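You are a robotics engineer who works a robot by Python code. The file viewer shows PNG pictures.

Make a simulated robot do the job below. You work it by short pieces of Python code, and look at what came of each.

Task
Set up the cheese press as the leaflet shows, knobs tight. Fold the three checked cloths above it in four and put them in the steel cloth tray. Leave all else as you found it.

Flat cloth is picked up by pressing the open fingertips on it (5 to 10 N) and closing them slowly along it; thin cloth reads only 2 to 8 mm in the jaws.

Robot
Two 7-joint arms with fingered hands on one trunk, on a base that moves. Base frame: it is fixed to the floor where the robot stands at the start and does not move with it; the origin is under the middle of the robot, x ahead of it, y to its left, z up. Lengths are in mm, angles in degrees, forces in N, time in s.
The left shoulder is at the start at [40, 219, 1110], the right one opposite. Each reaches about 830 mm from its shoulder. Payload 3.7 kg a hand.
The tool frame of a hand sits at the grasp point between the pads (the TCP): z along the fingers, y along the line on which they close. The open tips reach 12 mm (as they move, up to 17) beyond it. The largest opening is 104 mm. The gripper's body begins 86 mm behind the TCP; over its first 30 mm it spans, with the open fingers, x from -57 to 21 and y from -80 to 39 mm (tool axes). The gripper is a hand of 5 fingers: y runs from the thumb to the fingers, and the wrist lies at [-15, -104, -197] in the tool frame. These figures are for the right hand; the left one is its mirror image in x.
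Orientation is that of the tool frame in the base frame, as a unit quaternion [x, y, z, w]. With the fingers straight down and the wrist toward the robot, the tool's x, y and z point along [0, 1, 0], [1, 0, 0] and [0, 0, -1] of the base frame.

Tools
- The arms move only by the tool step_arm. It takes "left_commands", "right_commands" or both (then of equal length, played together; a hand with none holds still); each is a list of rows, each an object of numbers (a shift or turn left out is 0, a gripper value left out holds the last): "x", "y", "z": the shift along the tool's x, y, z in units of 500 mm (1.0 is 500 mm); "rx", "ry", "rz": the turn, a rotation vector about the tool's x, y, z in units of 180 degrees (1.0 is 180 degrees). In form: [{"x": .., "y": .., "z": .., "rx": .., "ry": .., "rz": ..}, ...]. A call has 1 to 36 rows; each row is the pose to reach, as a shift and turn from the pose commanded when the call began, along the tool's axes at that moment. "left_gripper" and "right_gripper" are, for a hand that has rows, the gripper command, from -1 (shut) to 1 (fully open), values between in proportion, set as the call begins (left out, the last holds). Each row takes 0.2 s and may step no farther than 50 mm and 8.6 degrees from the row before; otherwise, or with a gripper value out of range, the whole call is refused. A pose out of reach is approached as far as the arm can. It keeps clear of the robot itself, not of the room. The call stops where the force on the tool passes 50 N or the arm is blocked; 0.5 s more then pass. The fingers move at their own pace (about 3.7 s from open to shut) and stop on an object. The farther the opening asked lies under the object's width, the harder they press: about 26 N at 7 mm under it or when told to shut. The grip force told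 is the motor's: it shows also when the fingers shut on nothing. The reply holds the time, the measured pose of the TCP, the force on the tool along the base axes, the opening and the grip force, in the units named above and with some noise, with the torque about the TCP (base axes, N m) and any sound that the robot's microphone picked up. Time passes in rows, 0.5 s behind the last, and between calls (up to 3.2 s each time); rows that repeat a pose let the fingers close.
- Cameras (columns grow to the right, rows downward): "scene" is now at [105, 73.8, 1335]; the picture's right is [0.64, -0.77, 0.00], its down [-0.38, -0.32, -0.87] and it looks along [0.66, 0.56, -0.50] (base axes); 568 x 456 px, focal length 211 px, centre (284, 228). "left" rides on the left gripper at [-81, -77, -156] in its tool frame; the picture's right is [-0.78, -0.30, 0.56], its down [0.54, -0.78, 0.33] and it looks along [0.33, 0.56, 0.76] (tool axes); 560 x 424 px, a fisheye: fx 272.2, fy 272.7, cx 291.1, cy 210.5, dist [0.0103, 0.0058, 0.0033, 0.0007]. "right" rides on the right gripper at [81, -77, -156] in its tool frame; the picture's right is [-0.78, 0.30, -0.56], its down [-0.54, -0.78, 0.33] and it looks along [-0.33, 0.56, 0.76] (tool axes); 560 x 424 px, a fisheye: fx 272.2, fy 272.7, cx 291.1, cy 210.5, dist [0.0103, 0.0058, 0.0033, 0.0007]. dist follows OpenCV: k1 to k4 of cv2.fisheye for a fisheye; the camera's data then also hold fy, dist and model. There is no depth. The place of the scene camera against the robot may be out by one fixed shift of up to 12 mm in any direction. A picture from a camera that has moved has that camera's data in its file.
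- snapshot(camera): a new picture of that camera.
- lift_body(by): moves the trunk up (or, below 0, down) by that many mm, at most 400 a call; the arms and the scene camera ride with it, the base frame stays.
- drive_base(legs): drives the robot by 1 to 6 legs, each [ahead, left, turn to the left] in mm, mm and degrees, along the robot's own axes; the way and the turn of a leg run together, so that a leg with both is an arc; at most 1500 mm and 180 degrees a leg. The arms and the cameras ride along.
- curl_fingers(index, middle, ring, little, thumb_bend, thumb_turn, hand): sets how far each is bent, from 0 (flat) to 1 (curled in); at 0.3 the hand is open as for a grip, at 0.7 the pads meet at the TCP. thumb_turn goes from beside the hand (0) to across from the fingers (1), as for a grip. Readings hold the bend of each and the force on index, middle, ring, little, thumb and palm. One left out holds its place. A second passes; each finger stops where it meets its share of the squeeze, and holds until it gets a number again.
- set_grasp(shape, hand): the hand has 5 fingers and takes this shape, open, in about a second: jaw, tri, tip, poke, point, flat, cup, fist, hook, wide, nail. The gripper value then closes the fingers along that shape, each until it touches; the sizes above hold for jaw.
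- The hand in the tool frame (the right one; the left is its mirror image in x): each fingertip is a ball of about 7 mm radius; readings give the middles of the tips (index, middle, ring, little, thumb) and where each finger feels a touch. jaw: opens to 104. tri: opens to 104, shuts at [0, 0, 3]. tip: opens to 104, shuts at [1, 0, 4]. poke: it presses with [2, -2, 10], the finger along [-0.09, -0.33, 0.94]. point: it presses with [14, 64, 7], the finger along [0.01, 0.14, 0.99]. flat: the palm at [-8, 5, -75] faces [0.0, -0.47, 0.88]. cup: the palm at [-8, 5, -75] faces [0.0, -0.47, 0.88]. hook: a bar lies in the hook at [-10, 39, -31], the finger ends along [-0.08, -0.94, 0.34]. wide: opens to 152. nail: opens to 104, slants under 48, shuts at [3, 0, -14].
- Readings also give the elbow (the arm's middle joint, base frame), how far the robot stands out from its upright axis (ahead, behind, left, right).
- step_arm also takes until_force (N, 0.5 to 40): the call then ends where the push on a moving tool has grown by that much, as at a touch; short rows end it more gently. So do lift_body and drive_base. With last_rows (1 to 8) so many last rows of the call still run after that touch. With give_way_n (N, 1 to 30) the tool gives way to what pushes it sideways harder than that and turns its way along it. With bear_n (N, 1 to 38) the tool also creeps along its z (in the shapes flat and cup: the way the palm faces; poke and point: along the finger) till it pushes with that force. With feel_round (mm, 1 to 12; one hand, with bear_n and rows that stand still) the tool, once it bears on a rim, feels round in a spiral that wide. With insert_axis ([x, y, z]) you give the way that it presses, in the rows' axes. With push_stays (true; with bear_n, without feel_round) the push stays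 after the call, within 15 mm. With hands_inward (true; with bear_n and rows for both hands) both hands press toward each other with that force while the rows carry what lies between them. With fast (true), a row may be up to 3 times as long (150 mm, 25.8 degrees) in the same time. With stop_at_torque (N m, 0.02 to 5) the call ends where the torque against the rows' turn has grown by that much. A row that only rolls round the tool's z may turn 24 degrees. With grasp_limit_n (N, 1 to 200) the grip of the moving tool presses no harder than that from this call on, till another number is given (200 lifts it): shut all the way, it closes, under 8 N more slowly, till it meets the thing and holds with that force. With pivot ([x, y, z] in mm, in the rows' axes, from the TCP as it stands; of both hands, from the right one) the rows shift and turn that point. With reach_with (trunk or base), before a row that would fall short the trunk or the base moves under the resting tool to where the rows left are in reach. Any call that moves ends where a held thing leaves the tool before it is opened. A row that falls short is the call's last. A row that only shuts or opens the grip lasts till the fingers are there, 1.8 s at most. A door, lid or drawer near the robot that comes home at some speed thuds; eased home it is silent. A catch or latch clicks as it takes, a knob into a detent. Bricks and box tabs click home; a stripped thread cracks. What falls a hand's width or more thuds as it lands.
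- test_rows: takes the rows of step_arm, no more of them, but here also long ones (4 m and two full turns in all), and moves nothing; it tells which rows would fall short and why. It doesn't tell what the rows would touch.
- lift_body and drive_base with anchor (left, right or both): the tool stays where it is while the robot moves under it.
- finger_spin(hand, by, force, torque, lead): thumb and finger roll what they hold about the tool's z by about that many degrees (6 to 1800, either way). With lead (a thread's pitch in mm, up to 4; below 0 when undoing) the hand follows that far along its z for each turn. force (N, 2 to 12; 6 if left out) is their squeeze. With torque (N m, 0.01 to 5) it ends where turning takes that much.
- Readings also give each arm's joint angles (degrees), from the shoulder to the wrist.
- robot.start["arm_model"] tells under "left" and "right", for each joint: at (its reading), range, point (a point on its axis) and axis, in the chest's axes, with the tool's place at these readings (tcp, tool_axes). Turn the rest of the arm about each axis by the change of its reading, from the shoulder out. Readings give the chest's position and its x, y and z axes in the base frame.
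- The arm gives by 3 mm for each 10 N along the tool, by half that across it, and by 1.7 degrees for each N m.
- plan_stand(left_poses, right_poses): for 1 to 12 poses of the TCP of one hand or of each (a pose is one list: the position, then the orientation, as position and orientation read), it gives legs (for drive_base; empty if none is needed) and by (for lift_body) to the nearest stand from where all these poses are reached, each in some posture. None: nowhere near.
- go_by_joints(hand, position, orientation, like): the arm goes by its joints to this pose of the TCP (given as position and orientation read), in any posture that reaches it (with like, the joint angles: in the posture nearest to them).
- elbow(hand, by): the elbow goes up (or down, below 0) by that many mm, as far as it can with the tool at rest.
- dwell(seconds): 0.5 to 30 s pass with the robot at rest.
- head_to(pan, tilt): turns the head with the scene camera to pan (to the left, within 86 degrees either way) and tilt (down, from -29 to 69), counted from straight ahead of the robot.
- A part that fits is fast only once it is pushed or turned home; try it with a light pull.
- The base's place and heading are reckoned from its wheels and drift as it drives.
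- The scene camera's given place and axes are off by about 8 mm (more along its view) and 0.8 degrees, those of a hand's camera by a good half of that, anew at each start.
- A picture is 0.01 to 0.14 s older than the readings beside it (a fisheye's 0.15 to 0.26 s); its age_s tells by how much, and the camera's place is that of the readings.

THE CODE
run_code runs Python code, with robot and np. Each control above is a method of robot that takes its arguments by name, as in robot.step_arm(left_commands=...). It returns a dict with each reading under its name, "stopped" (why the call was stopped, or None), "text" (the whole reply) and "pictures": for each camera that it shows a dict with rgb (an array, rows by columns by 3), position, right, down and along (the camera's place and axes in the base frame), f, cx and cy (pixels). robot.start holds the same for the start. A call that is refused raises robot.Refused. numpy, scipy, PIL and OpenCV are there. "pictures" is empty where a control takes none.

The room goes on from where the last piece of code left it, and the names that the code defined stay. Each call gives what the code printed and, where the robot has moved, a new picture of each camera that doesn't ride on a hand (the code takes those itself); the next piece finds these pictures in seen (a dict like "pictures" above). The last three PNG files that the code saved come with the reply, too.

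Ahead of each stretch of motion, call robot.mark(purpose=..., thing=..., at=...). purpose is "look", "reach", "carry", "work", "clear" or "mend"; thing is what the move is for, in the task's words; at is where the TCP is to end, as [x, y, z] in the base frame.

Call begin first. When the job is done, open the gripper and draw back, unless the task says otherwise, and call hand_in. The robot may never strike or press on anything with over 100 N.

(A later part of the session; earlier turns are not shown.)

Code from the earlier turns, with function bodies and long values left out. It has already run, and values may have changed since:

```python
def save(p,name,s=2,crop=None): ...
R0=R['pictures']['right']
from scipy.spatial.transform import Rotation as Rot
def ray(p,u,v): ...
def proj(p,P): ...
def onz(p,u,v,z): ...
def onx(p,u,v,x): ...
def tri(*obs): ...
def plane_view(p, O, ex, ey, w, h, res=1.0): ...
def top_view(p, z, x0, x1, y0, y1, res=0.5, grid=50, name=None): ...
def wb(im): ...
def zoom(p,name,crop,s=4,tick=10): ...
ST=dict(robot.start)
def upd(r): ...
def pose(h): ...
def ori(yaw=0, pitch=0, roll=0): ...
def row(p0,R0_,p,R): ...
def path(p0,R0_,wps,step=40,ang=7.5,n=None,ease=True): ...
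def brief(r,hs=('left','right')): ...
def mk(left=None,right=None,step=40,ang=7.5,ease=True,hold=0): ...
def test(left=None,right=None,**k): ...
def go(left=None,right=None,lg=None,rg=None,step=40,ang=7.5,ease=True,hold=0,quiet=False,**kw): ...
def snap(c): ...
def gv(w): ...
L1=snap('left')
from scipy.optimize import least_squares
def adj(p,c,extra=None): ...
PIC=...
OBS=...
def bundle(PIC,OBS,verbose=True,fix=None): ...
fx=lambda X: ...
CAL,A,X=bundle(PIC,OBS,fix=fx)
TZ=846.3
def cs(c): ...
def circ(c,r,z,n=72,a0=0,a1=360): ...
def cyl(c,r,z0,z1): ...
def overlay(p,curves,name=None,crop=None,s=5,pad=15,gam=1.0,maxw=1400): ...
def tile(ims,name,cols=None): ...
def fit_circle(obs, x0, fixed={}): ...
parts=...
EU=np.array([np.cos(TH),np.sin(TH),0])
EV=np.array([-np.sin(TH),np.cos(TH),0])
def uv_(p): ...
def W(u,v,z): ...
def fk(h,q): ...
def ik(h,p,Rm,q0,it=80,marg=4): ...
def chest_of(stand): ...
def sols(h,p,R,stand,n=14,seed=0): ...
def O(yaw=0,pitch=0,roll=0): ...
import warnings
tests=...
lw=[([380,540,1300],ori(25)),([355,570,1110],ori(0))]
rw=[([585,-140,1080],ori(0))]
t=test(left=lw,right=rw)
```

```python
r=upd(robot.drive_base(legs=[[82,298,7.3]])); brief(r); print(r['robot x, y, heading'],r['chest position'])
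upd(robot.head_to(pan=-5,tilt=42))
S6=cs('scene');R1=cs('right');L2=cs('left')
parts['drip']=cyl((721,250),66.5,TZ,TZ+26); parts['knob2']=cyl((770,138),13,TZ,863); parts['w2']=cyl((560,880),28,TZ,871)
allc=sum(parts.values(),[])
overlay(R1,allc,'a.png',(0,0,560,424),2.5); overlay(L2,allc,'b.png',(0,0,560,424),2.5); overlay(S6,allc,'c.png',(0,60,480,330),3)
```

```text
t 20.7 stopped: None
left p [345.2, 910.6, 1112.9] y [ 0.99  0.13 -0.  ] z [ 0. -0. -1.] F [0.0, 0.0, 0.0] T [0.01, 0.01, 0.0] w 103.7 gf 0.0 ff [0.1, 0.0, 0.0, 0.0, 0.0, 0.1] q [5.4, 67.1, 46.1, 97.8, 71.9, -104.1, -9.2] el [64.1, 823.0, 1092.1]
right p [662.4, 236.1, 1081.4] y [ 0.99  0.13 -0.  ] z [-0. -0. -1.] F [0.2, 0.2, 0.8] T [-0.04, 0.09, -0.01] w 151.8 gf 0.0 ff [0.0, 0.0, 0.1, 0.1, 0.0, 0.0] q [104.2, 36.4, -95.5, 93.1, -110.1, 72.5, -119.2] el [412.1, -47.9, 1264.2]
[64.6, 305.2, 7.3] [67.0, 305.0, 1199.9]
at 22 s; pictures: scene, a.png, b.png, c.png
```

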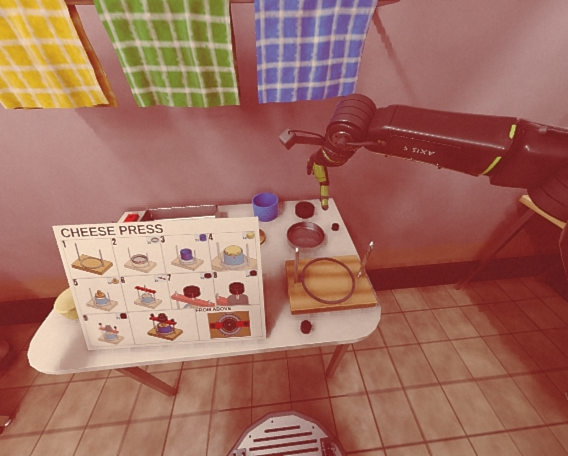

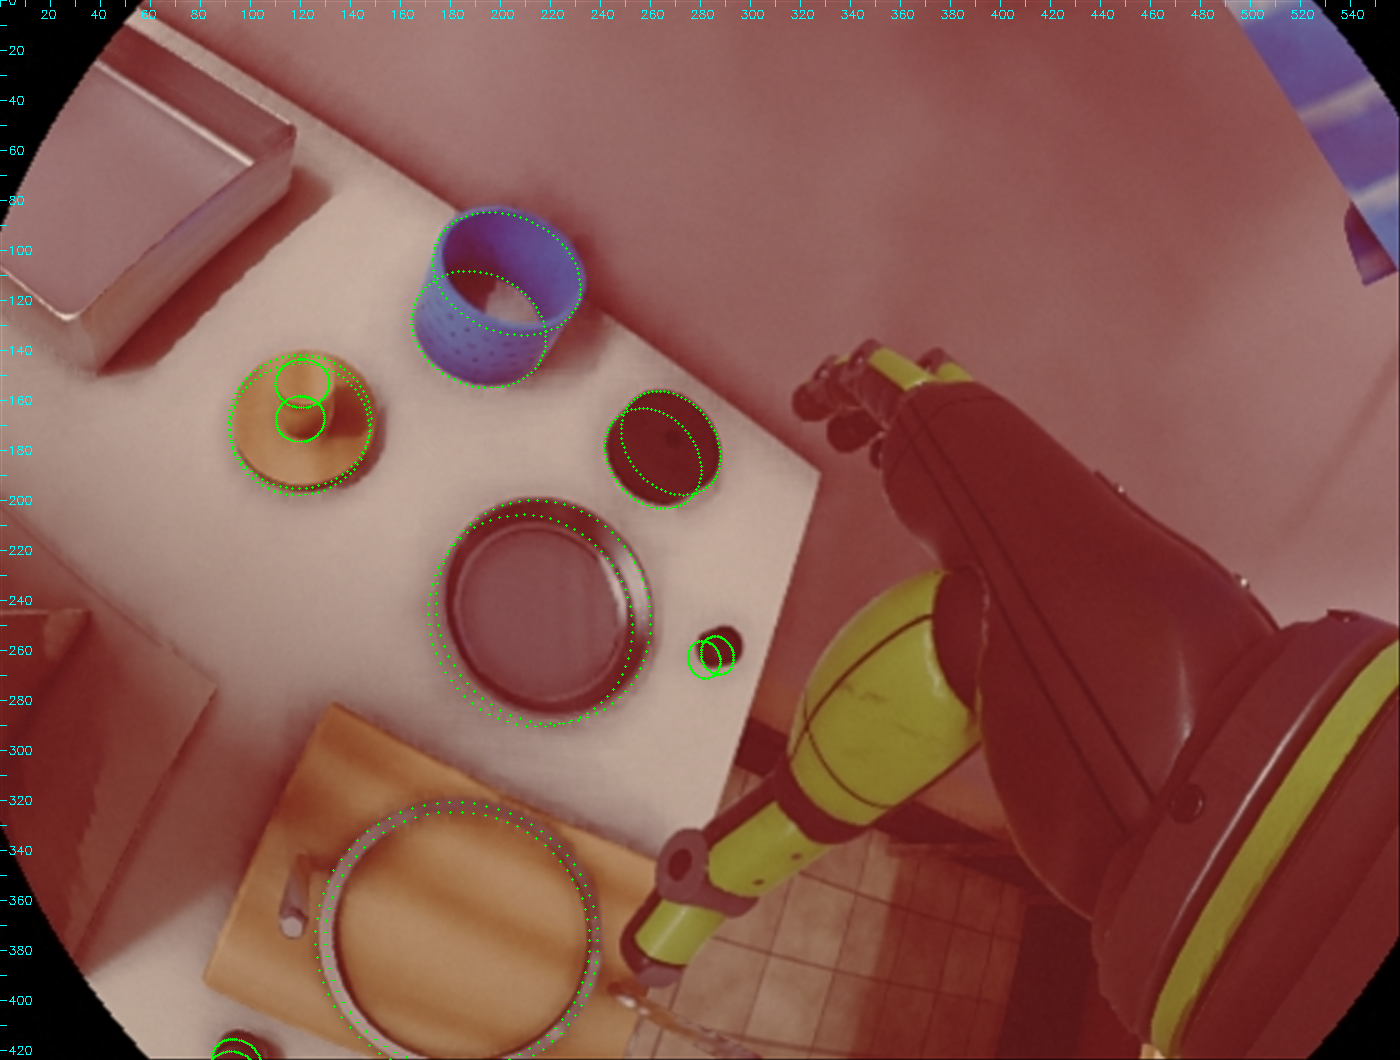

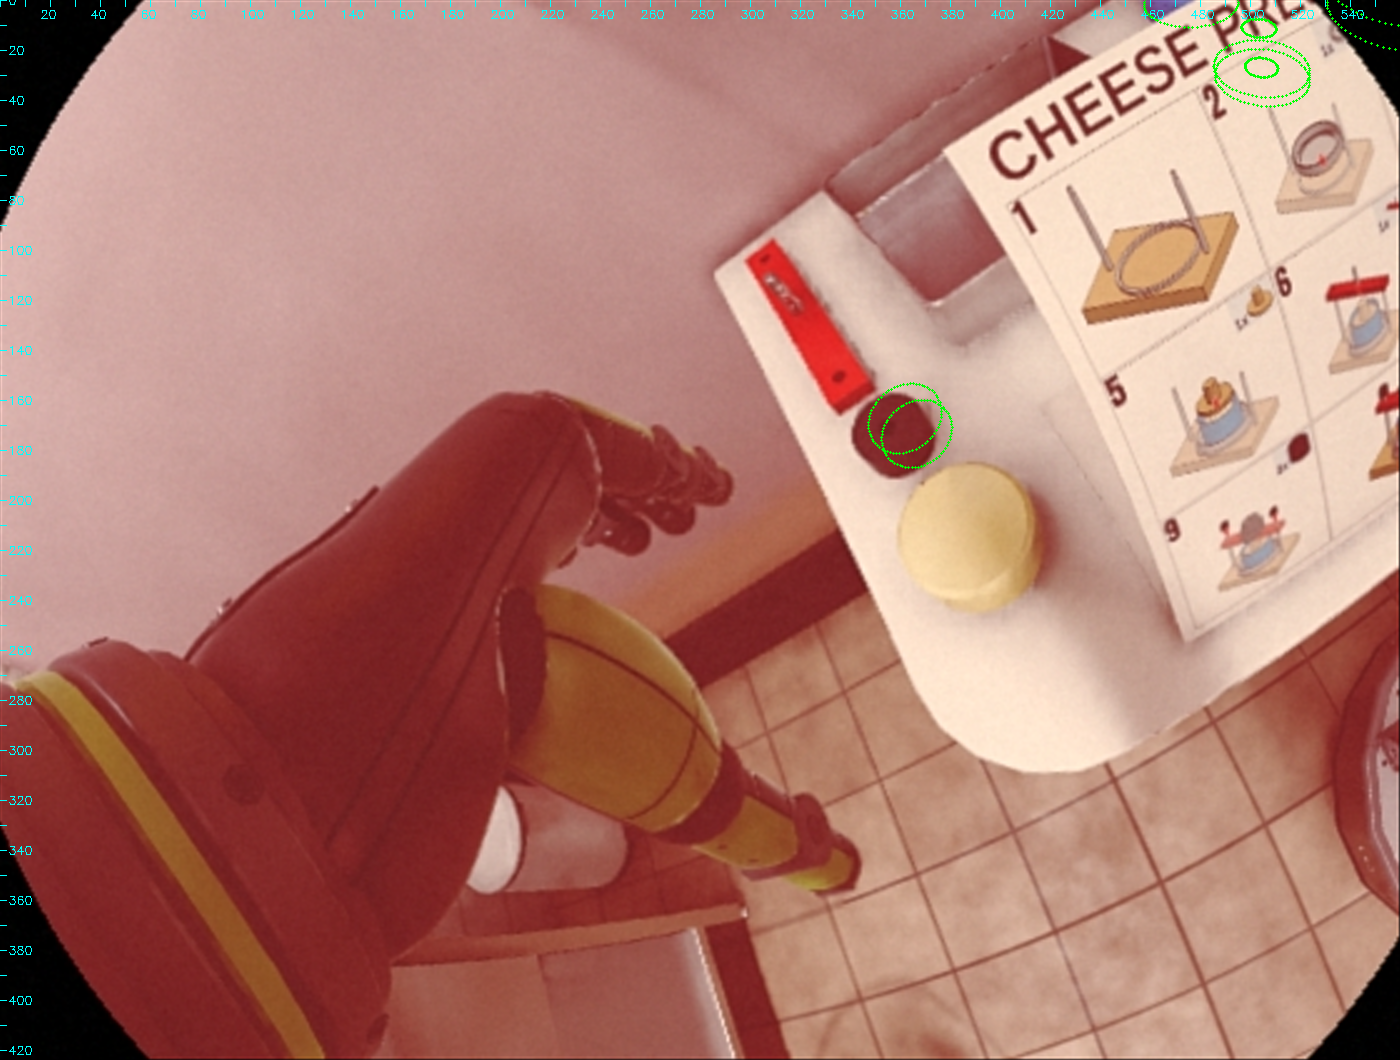

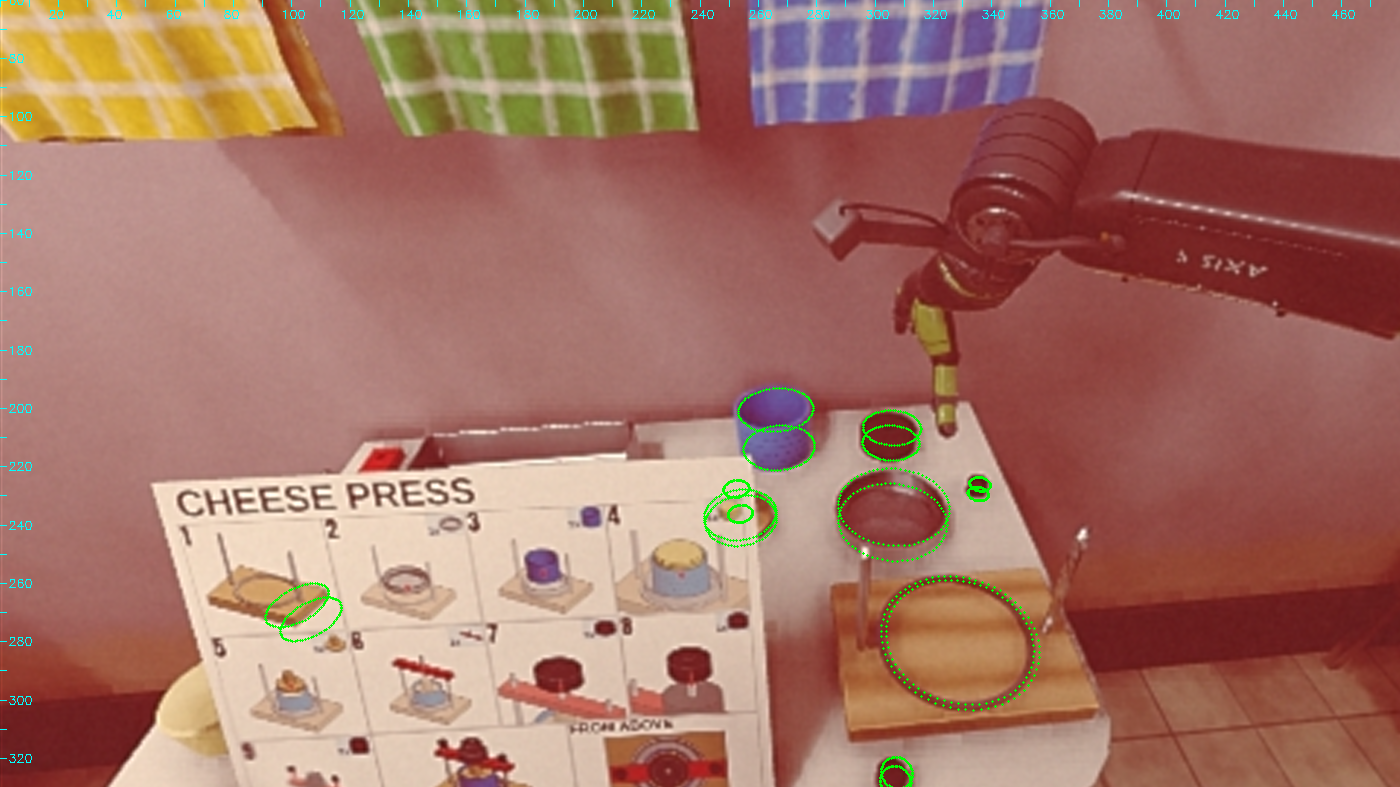

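```python
R1r=snap('right');L2r=snap('left');S6r=snap('scene')
zoom(R1r,'a.png',(70,140,340,424),4.5)
zoom(L2r,'b.png',(275,50,485,270),6)
zoom(S6r,'c.png',(45,185,390,355),4.2)
```

```text
at 22 s; pictures: a.png, b.png, c.png
```

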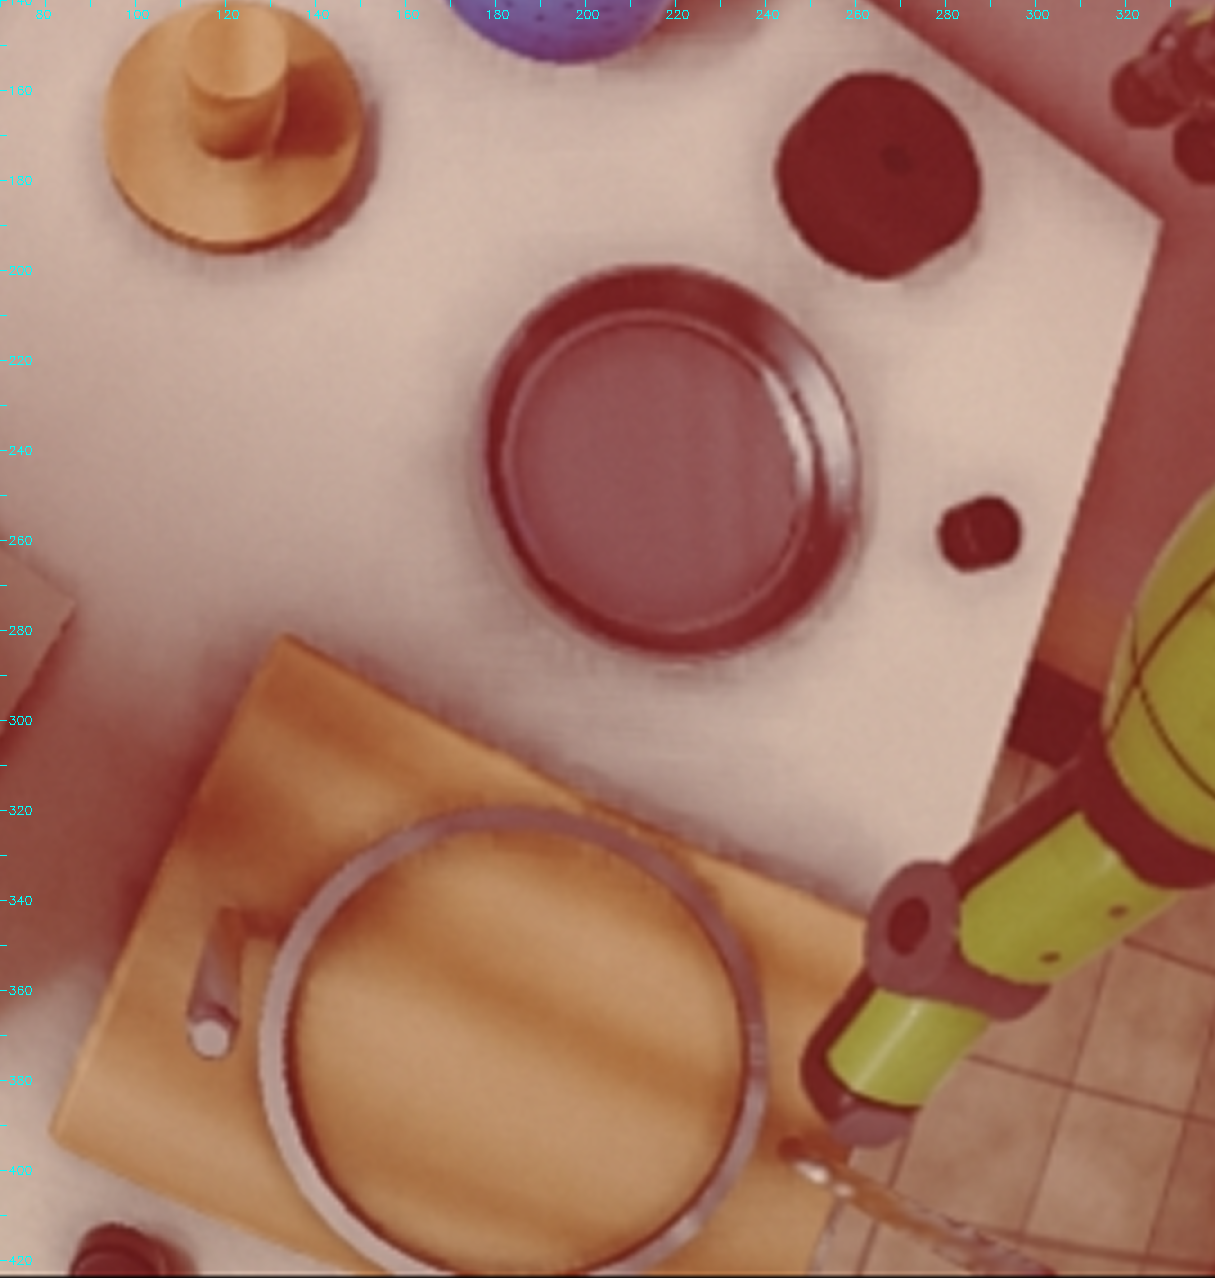

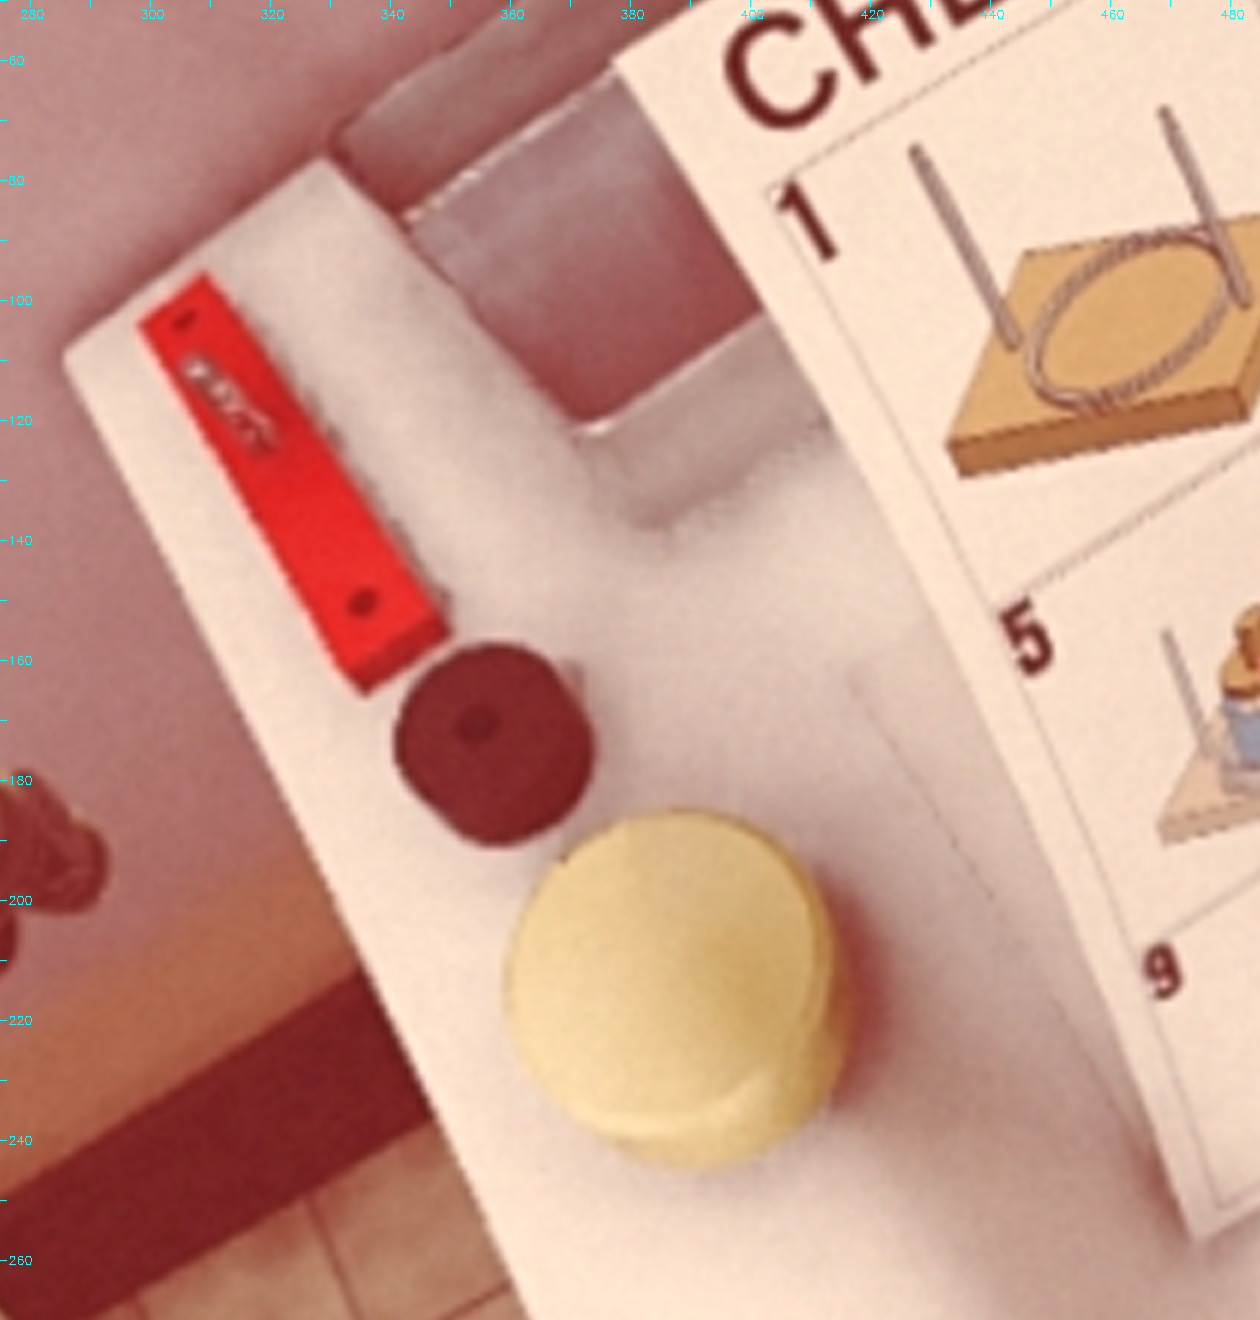

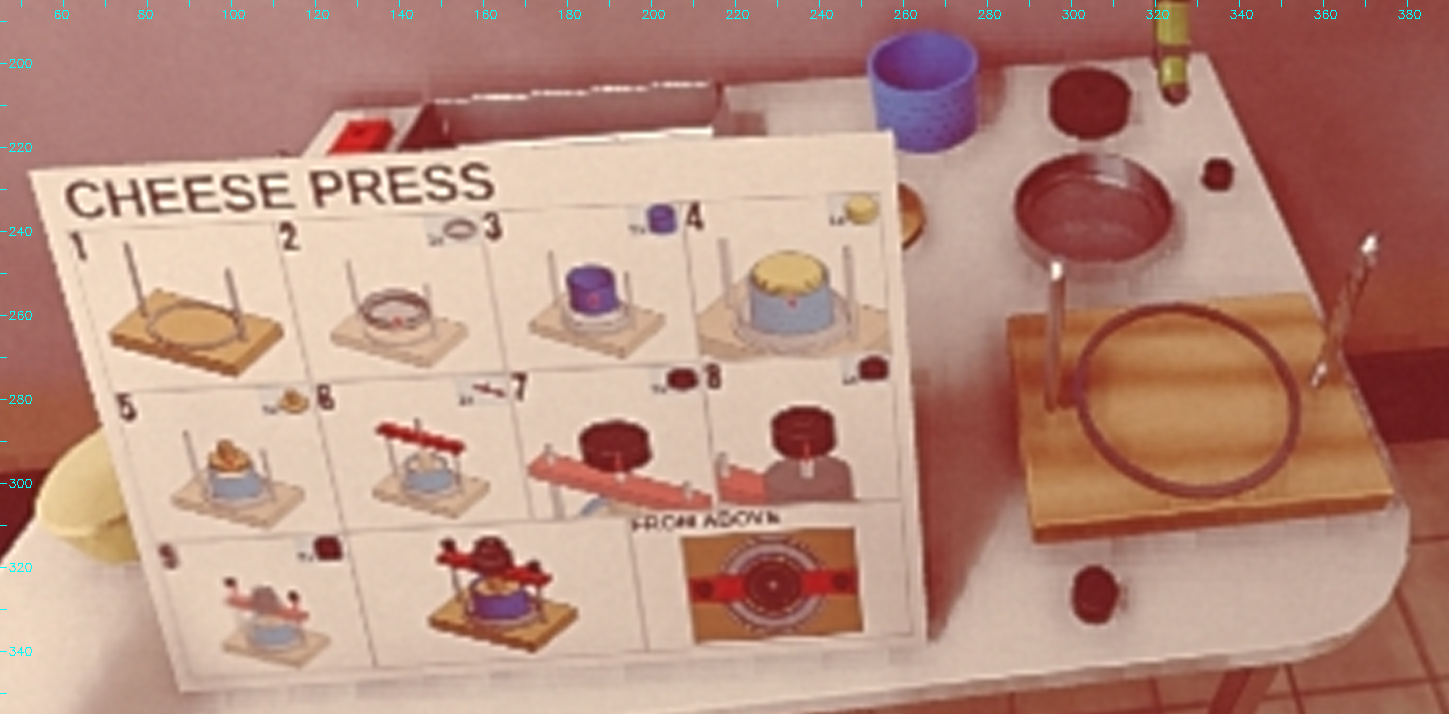

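```python
STAND={k:0 for k in PIC}
def addpic(k,cam,p,stand,pts):
    PIC[k]=(cam,p); STAND[k]=stand
    for n,uv in pts.items(): OBS.setdefault(n,{})[k]=uv
def drift(p,d):
    q=dict(p); Rz=Rot.from_euler('z',d[2],degrees=True).as_matrix(); c=np.array([600,400,0.])
    q['position']=Rz@(p['position']-c)+c+[d[0],d[1],0]
    for k in('right','down','along'): q[k]=Rz@p[k]
    return q
def bundle(cur,verbose=True,fix=None,show=None):
    names=[n for n in OBS if len(OBS[n])>=2]; cams=['scene','left','right']; pics=list(PIC); sts=sorted(set(STAND.values())-{cur})
    X0=np.array([tri(*[(adj(PIC[k][1],CAL[PIC[k][0]]),*uv) for k,uv in OBS[n].items()])[0] for n in names])
    n1=18+6*len(pics); n2=n1+3*len(sts)
    byp={k:[(i,OBS[n][k]) for i,n in enumerate(names) if k in OBS[n]] for k in pics}
    def unpack(x):
        c={k:x[6*i:6*i+6] for i,k in enumerate(cams)}
        e={k:x[18+6*i:24+6*i] for i,k in enumerate(pics)}
        d={s:x[n1+3*i:n1+3*i+3] for i,s in enumerate(sts)}; d[cur]=np.zeros(3)
        A={k:drift(adj(PIC[k][1],c[PIC[k][0]],e[k]),d[STAND[k]]) for k in pics}
        return c,e,d,A,x[n2:].reshape(-1,3)
    def res(x):
        c,e,d,A,X=unpack(x); r=[]
        for k in pics:
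            if byp[k]: r+=list(((proj(A[k],X[[i for i,_ in byp[k]]])-np.array([u for _,u in byp[k]]))/0.6).ravel())
        r+=list(c['scene']/[8,8,10,.7,.7,.7])+list(c['left']/[3,3,4,.4,.4,.4])+list(c['right']/[3,3,4,.4,.4,.4])
        for k in pics: r+=list(e[k]/([1,1,1,.1,.1,.1] if PIC[k][0]=='scene' else [1.5,1.5,1.5,.2,.2,.2]))
        for s in sts: r+=list(d[s]/[15,15,1])
        if fix: r+=fix(dict(zip(names,X)))
        return np.nan_to_num(np.array(r),nan=100)
    s=least_squares(res,np.concatenate([CAL['scene'],CAL['left'],CAL['right'],np.zeros(n2-18),X0.ravel()]),loss='soft_l1',f_scale=2,max_nfev=25)
    c,e,d,A,X=unpack(s.x)
    if verbose:
        for k in cams: print(k,c[k].round(2))
        for k in (show or pics): print(k,e[k].round(2))
        print({k:v.round(2) for k,v in d.items()})
        for i,n in enumerate(names): print(n,uv_(X[i]),{k:float(np.linalg.norm(proj(A[k],X[i])-uv).round(1)) for k,uv in OBS[n].items() if not show or k in show})
    return c,A,dict(zip(names,X))
addpic('R1','right',R1r,1,{'BLt':(133.1,280.7),'FLt':(81.1,392.2),'rodLt':(116.7,370.9),'rodLf':(121.1,344.4),'rodRf':(246.2,395.6),'w1':(269.3,175.3),'peg':(122.4,151.6),'tabBR':(328.4,188.9),'stand':(86.9,273.3),'knob2':(290.7,257.8),'drip':(219.4,242.5)})
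addpic('L2','left',L2r,1,{'leafTL':(377,60.3),'leafBL':(474.5,257.2),'tabBL':(285.3,109.7),'holeF':(305.7,103.5),'pinT':(307.8,111.3),'pinF':(319.3,123.8),'w2':(354.3,170.7),'barFL':(297.8,104),'barFR':(309.2,95.2)})
addpic('L1','left',L1,0,{'tabBL':(295.6,130),'holeF':(302.2,140.4),'pinT':(286.2,159),'pinF':(295,166),'w2':(283,217.8),'barFL':(299.4,135.8),'barFR':(308.6,135.2)})
addpic('S6','scene',S6r,1,{'leafTL':(51.4,225.5),'leafTR':(257.6,216),'leafBR':(266.2,342.1),'leafBL':(88.1,349.8),'FLt':(290.5,310),'BLt':(284.8,260.2),'FRt':(376.4,302.1),'rodLt':(296.7,248.1),'rodLf':(296,281.2),'rodRt':(371.4,242.1),'rodRf':(358.1,277.1),'knob1':(306,324.5),'mould':(264.8,199.8),'tabBR':(332.4,197.9),'tabBL':(124.3,211.4),'drip':(305.5,234.5)})
addpic('R0','right',R0,0,{'knob2':(276.6,71.2),'drip':(212,45.4)})
fx=lambda X:[(X['FLt'][2]-X[k][2])/0.7 for k in('BLt','FRt','rodLf','rodRf')]+[(X['rodLt'][i]-X['rodLf'][i])/.7 for i in(0,1)]+[(X['rodRt'][i]-X['rodRf'][i])/.7 for i in(0,1)]+[(X['rodRt'][2]-X['rodLt'][2])/.7]+[(X['FLb'][2]-X[k][2])/1 for k in('tabBR','tabBL')]
CAL,A,X=bundle(1,fix=fx)
z=lambda pts,c,s:[(c[0]+a/s,c[1]+b/s) for a,b in pts]
print('drip',fit_circle([(A['R1'],z([(660,263),(484,440),(861,480),(685,660),(540,312),(790,322),(545,590),(815,600)],(70,140),4.5)),(A['R0'],z([(840,98),(720,180),(1101,280),(990,357),(820,290),(1000,155)],(30,0),5))],[721,250,872,66]))
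print('ring in',fit_circle([(A['R1'],z([(510,832),(286,1050),(745,1060),(370,875),(680,905),(340,1190),(680,1210)],(70,140),4.5)),(A['R0'],z([(680,406),(427,620),(985,690),(740,888),(500,463),(880,475),(520,812),(920,830)],(30,0),5))],[535,194,874,70]))
```

```text
scene [ 7.81  8.79 11.06 -0.66 -0.35  0.86]
left [-3.83 -0.63  0.75 -0.05 -0.69 -0.14]
right [-0.56  3.1  -4.13 -0.65 -0.27  0.07]
S0 [-0.  0. -0. -0. -0.  0.]
S1 [ 0.03 -0.17 -0.01 -0.01 -0.    0.  ]
S2 [ 0.  0.  0. -0. -0.  0.]
S4 [-0.22  0.18 -0.22  0.04  0.02  0.01]
L0 [ 0.42  1.27  1.05  0.24 -0.14  0.26]
L1 [ 0.56 -0.35 -0.29 -0.2  -0.01 -0.11]
R0 [-0.56 -0.84 -0.03 -0.06  0.   -0.04]
R1 [-0.41  0.7   0.11  0.07  0.14 -0.02]
L2 [-0.14  0.03 -0.29  0.02 -0.06 -0.04]
S6 [ 0.24 -0.33  0.   -0.03  0.02 -0.01]
{0: array([0.81, 1.98, 0.02]), 1: array([0., 0., 0.])}
FLt [476.4 240.3 870.7] {'R0': 0.6, 'L1': 0.6, 'L0': 0.8, 'S4': 0.8, 'R1': 0.8, 'S6': 0.8}
FLb [476.3 240.6 846.9] {'R0': 0.3, 'L0': 0.2, 'S4': 0.6}
BLt [638.  240.1 870.4] {'R0': 0.7, 'L1': 1.2, 'L0': 0.5, 'S4': 0.7, 'R1': 0.2, 'S6': 0.3}
FRt [475.1  16.7 870.3] {'R0': 0.4, 'L0': 0.5, 'S4': 1.1, 'S6': 0.4}
rodLf [557.7 218.8 871.8] {'R0': 0.4, 'L1': 0.5, 'L0': 0.8, 'S4': 0.4, 'R1': 0.5, 'S6': 0.9}
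rodRf [557.2  35.3 871.7] {'R0': 0.5, 'L0': 0.7, 'S4': 0.5, 'R1': 0.5, 'S6': 0.9}
rodLt [ 556.8  218.9 1016.8] {'L1': 0.1, 'S4': 0.6, 'R1': 0.4, 'S6': 0.4}
rodRt [ 557.2   36.  1016.6] {'R0': 0.1, 'S4': 0.4, 'S6': 0.7}
knob1 [438.9 209.4 863.7] {'R0': 0.2, 'L1': 0.3, 'L0': 0.1, 'S4': 0.3, 'S6': 0.8}
w1 [899.8 134.3 873. ] {'R0': 0.0, 'L1': 0.4, 'R1': 0.3}
peg [769.5 343.9 899.3] {'L1': 0.2, 'S4': 0.3, 'R1': 0.2}
mould [908.5 292.1 912.9] {'L1': 0.1, 'S4': 0.1, 'S6': 0.2}
tabBR [984.1  -5.3 846.5] {'R0': 0.5, 'S4': 0.3, 'R1': 0.5, 'S6': 0.3}
stand [615.1 300.9 846. ] {'R0': 0.2, 'S4': 0.4, 'S1': 0.5, 'R1': 0.1}
leafBR [424.9 307.9 847.5] {'L1': 1.2, 'L0': 0.4, 'S4': 1.3, 'S1': 0.5, 'S6': 4.0}
leafTR [ 573.5  302.  1107.1] {'L1': 0.2, 'S4': 0.4, 'S1': 0.1, 'S6': 0.3}
leafTL [ 589.7  719.1 1108.6] {'L1': 0.2, 'S4': 0.1, 'S1': 0.1, 'L0': 0.4, 'L2': 0.1, 'S6': 0.3}
knob2 [789.   37.5 862.2] {'R1': 0.4, 'R0': 0.4}
drip [748.5 157.6 864.8] {'R1': 0.1, 'S6': 0.5, 'R0': 0.2}
leafBL [440.1 724.2 850. ] {'L2': 0.0, 'S6': 0.0}
tabBL [986.6 885.  846.8] {'L2': 0.2, 'L1': 0.1, 'S6': 0.2}
holeF [926.5 828.  865.5] {'L2': 0.1, 'L1': 0.1}
pinT [835.  827.4 913.9] {'L2': 0.1, 'L1': 0.2}
pinF [835.  827.1 867.3] {'L2': 0.2, 'L1': 0.3}
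w2 [672.3 816.6 872.9] {'L2': 0.1, 'L1': 0.1}
barFL [946.8 845.5 864.3] {'L2': 0.1, 'L1': 0.1}
barFR [944.  809.  865.8] {'L2': 0.1, 'L1': 0.1}
drip (array([724.1, 252.1, 869.3,  65.8]), np.float64(0.91))
ring in (array([535.6, 198.7, 877.1,  68.4]), np.float64(0.66))
at 22 s; pictures: none, as the robot has not moved
```

```python
TZ=846.7
drip=np.array([724.0,252.2,0]); pg=drip+3*EV; pg[2]=857
robot.mark(purpose="reach",thing="drip tray of the cheese press",at=pg.round().tolist())
go(right=[(pg+[-8,0,110],O(0)),(pg+[0,0,22],O(0))])
R2r=snap('right'); R2=adj(R2r,CAL['right'])
def tips(h):
    p,R=pose(h); return p+R.apply(np.array(ST[h+'_fingertips']))
print(tips('right').round(1))
overlay(R2,cyl(drip,65.5,TZ,868)+[t[None] for t in tips('right')],'a.png',(120,100,420,424),4)
```

```text
t 23.7 stopped: None
right p [724.2, 254.7, 879.2] y [ 0.99  0.13 -0.  ] z [-0. -0. -1.] F [-0.2, 0.0, 0.3] T [-0.01, -0.01, -0.01] w 151.8 gf 0.1 ff [0.0, 0.0, 0.0, 0.1, 0.0, 0.0] q [83.1, 25.1, -102.2, 70.5, -124.6, 51.4, -117.8] el [438.0, 10.8, 1161.1]
  >> right joints allow a turn about the tool's z of: [70.0, -30.0]
[[805.  270.9 892.8]
 [807.7 254.6 890.8]
 [809.8 238.2 896.3]
 [807.8 219.7 917.6]
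 [640.8 243.8 894.8]]
at 24 s; pictures: scene, a.png
```

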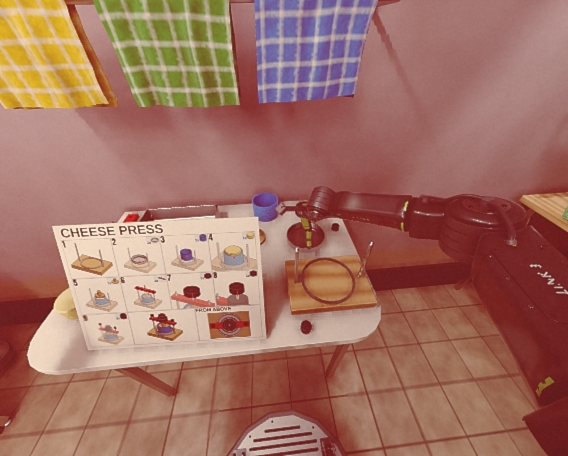

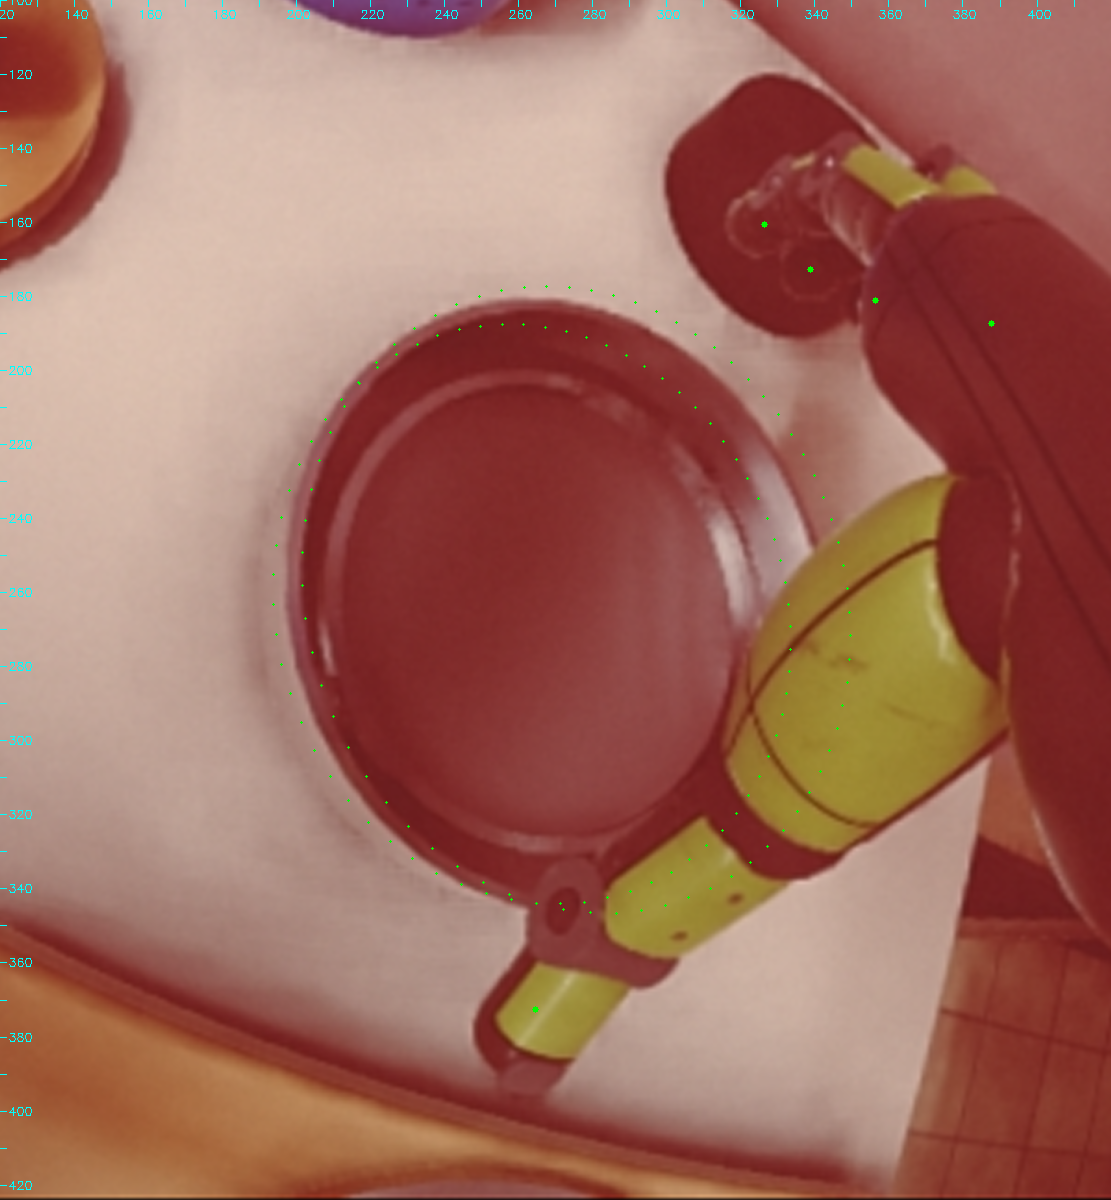

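```python
f=fit_circle([(A['R1'],z([(660,263),(484,440),(861,480),(685,660),(540,312),(790,322),(545,590),(815,600)],(70,140),4.5)),(R2,z([(540,297),(286,570),(815,545),(525,908),(370,365),(720,390),(345,770)],(120,100),3.704))],[721,250,872,66]); print(f)
drip=np.array([*f[0][:2],0]); pg=drip+3*EV; pg[2]=853
go(right=[(pg,O(0))],step=13,until_force=4)
r=go(right=[(pg,O(0))],rg=118/76-1,hold=4,grasp_limit_n=18)
print(tips('right').round(1),ST['right_fingertips'])
R3=cs('right'); overlay(R3,cyl(drip,65.5,TZ,866)+[t[None] for t in tips('right')],'a.png',(160,100,460,424),4)
```

```text
(array([729.4, 248.8, 850. ,  69.4]), np.float64(1.17))
t 25.3 stopped: None
right p [728.8, 252.2, 852.7] y [0.99 0.13 0.  ] z [ 0.  0. -1.] F [0.0, -0.3, 0.9] T [0.03, 0.06, 0.04] w 151.8 gf 0.0 ff [0.1, 0.0, 0.0, 0.0, 0.0, 0.0] q [80.3, 23.9, -102.8, 67.0, -126.3, 48.1, -117.6] el [436.9, 16.9, 1146.1]
  >> right joints allow a turn about the tool's z of: [70.0, -30.0]
t 26.8 stopped: None
right p [729.3, 251.7, 854.3] y [0.99 0.13 0.  ] z [ 0.  0. -1.] F [-0.9, -0.5, 2.8] T [-0.01, -0.01, 0.03] w 129.2 gf 10.6 ff [7.8, 3.7, 1.5, 0.0, 13.6, 0.0] q [80.4, 24.0, -102.6, 66.9, -125.9, 47.8, -118.0] el [436.9, 15.8, 1146.2]
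  >> right joints allow a turn about the tool's z of: [70.0, -30.0]
[[800.4 267.9 860.8]
 [802.9 250.5 858.6]
 [801.8 232.9 859.3]
 [797.4 217.2 877.2]
 [656.9 243.2 860.1]] [[6.7, 72.6, -6.3], [-10.8, 72.8, -4.1], [-28.1, 69.4, -4.9], [-43.1, 63.0, -22.8], [1.1, -72.9, -6.0]]
at 27 s; pictures: scene, a.png
```

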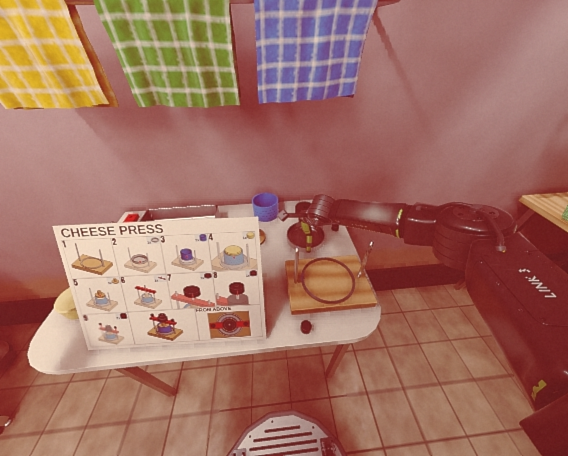

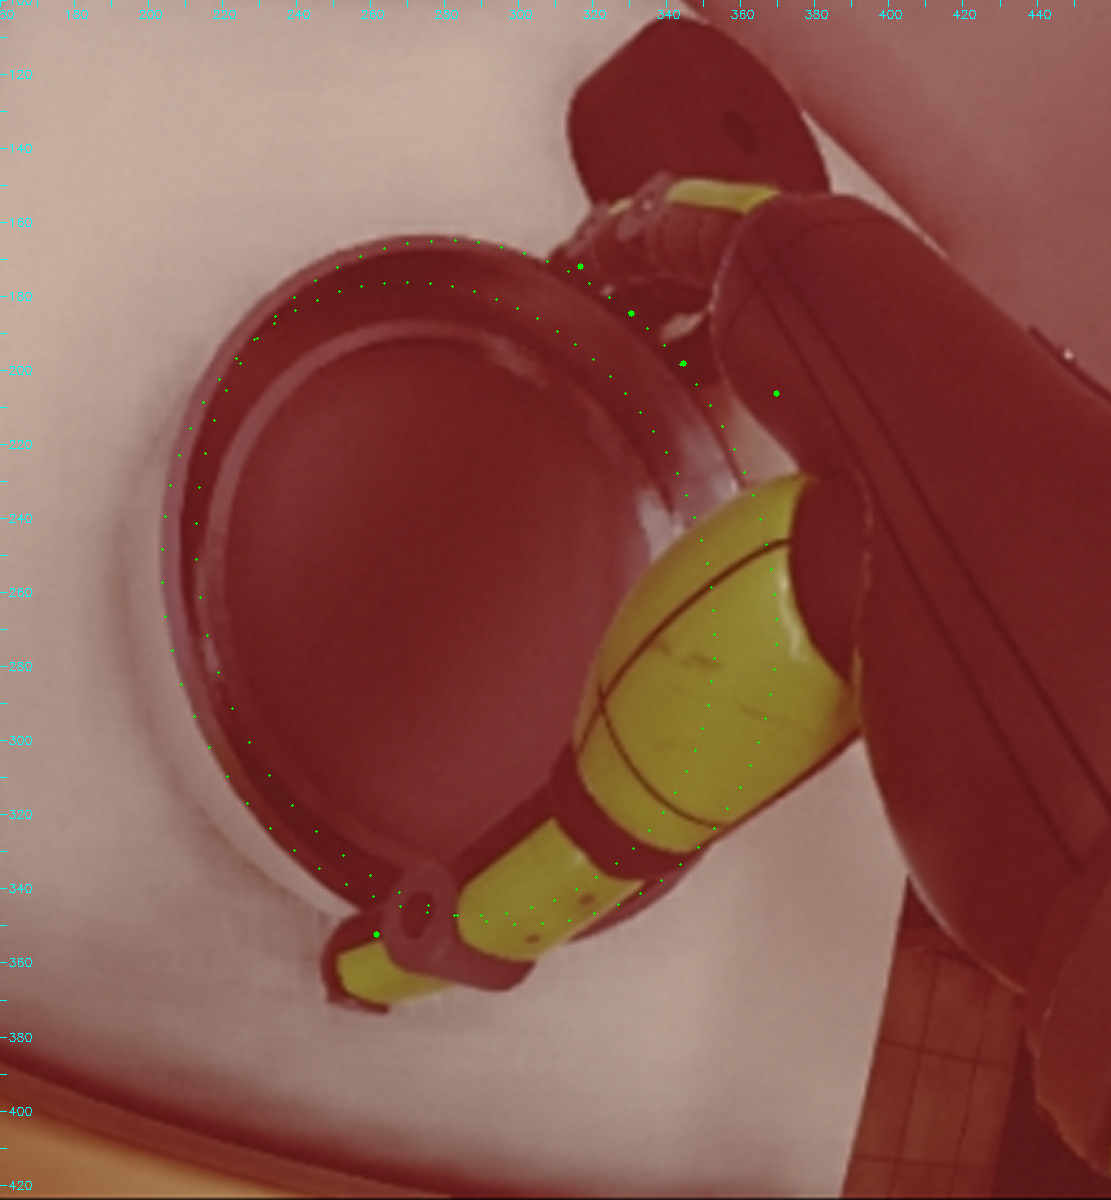

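```python
PC=np.array([536.0,198.3,0])
off=2.5*EV
tgt=PC+off
robot.mark(purpose="carry",thing="drip tray of the cheese press",at=[round(tgt[0]),round(tgt[1]),878])
p,_=pose('right')
go(right=[(p+[0,0,45],O(0)),(p+[-50,-18,75],O(0)),(tgt+[25,3,930],O(0)),(tgt+[0,0,897],O(0))],step=32)
R4=cs('right'); p,R=pose('right')
held=p-off
overlay(R4,[circ(held,66,p[2]+12),circ(PC,68.5,877),circ(PC,75,877)]+[t[None] for t in tips('right')],'a.png',(160,130,420,424),4)
print(ST['right_fingertips'])
```

```text
t 29.3 stopped: None
right p [534.7, 201.5, 896.5] y [ 0.99  0.12 -0.  ] z [ 0. -0. -1.] F [-0.1, 0.4, -1.2] T [-0.06, 0.02, -0.02] w 127.6 gf 18.0 ff [12.2, 6.2, 3.6, 0.0, 21.3, 0.0] q [85.1, 48.5, -106.6, 122.9, -142.8, 70.3, -91.0] el [382.0, -105.2, 1175.0]
  >> right joints allow a turn about the tool's z of: [300.0, -50.0]
[[6.0, 72.2, -4.8], [-10.8, 71.7, -4.2], [-26.7, 68.3, -5.4], [-43.1, 63.0, -22.8], [1.5, -71.4, -4.7]]
at 29 s; pictures: scene, a.png
```

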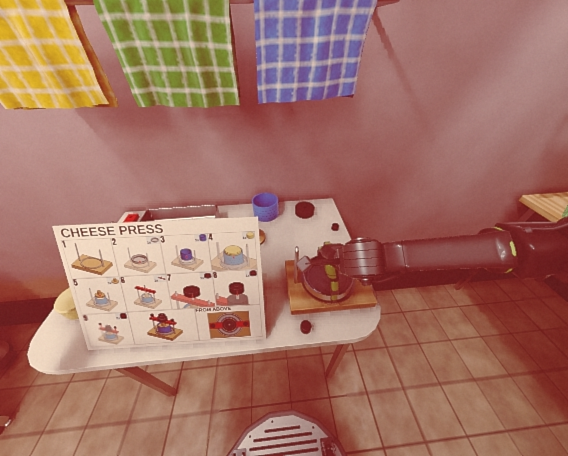

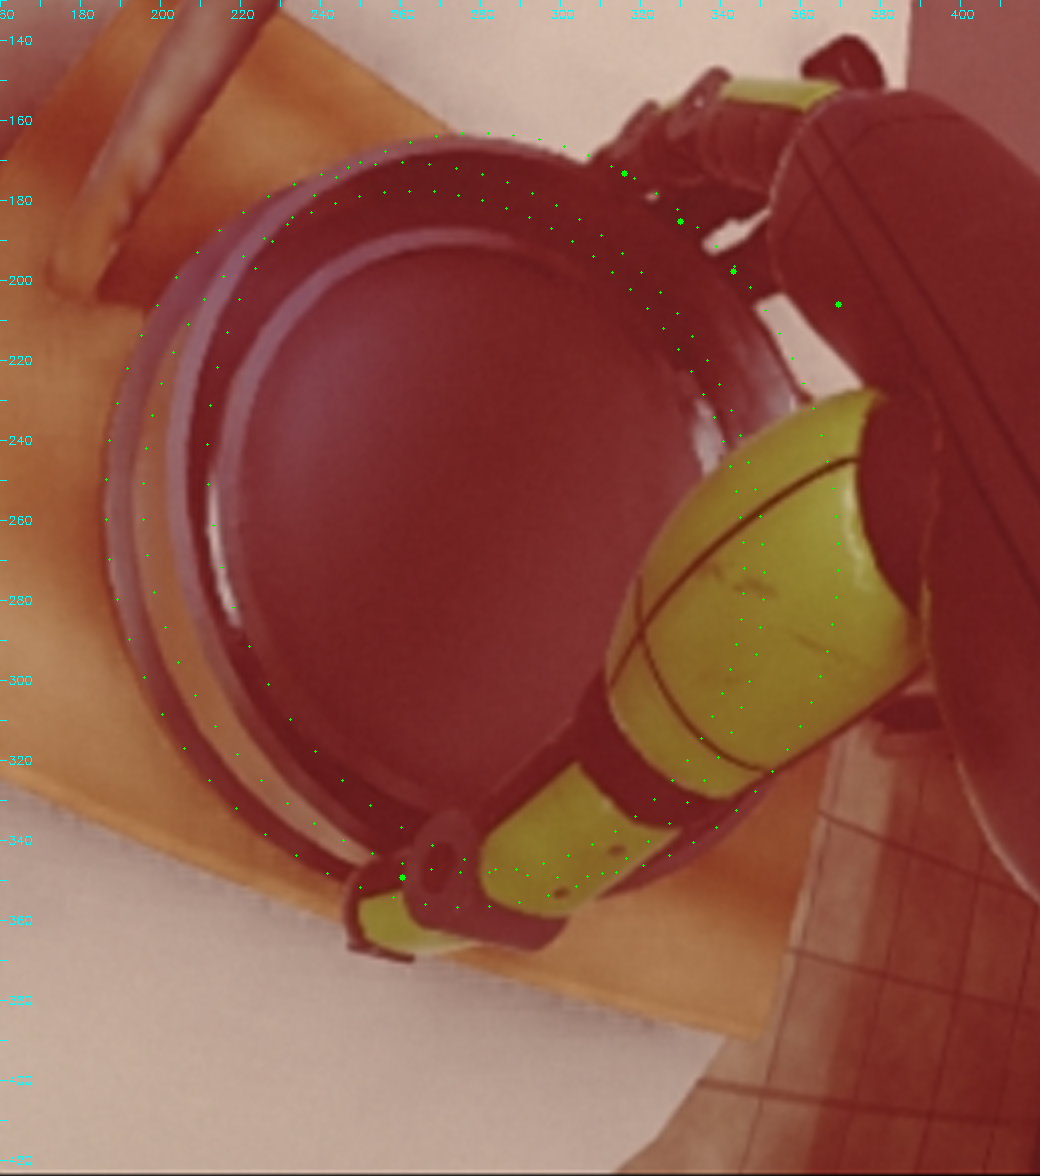

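```python
t2=tgt+1.2*EU
go(right=[(t2+[0,0,888],O(0)),(t2+[0,0,872],O(0))],step=4,until_force=4,ease=False)
R4=cs('right'); p,R=pose('right')
overlay(R4,[circ(p-off,66,p[2]+12),circ(PC,68.5,877),circ(PC,75,877)],'a.png',(160,130,420,424),4)
```

```text
t 30.7 stopped: stopped in row 5 (right hand): the force on the tool changed by as much as was asked; the commanded pose now lies on the row's line, as far along as the tool got
right p [537.3, 201.4, 888.3] y [ 0.99  0.13 -0.01] z [-0.01  0.   -1.  ] F [0.2, -0.5, 0.9] T [0.09, 0.05, 0.02] w 127.5 gf 18.2 ff [12.7, 6.3, 6.1, 0.0, 23.7, 0.0] q [84.1, 48.5, -106.8, 121.5, -143.3, 68.4, -91.8] el [382.0, -104.9, 1172.0]
  >> right joints allow a turn about the tool's z of: [300.0, -50.0]
  >> stopped in row 5 (right hand): the force on the tool changed by as much as was asked; the commanded pose now lies on the row's line, as far along as the tool got
at 31 s; pictures: scene, a.png
```

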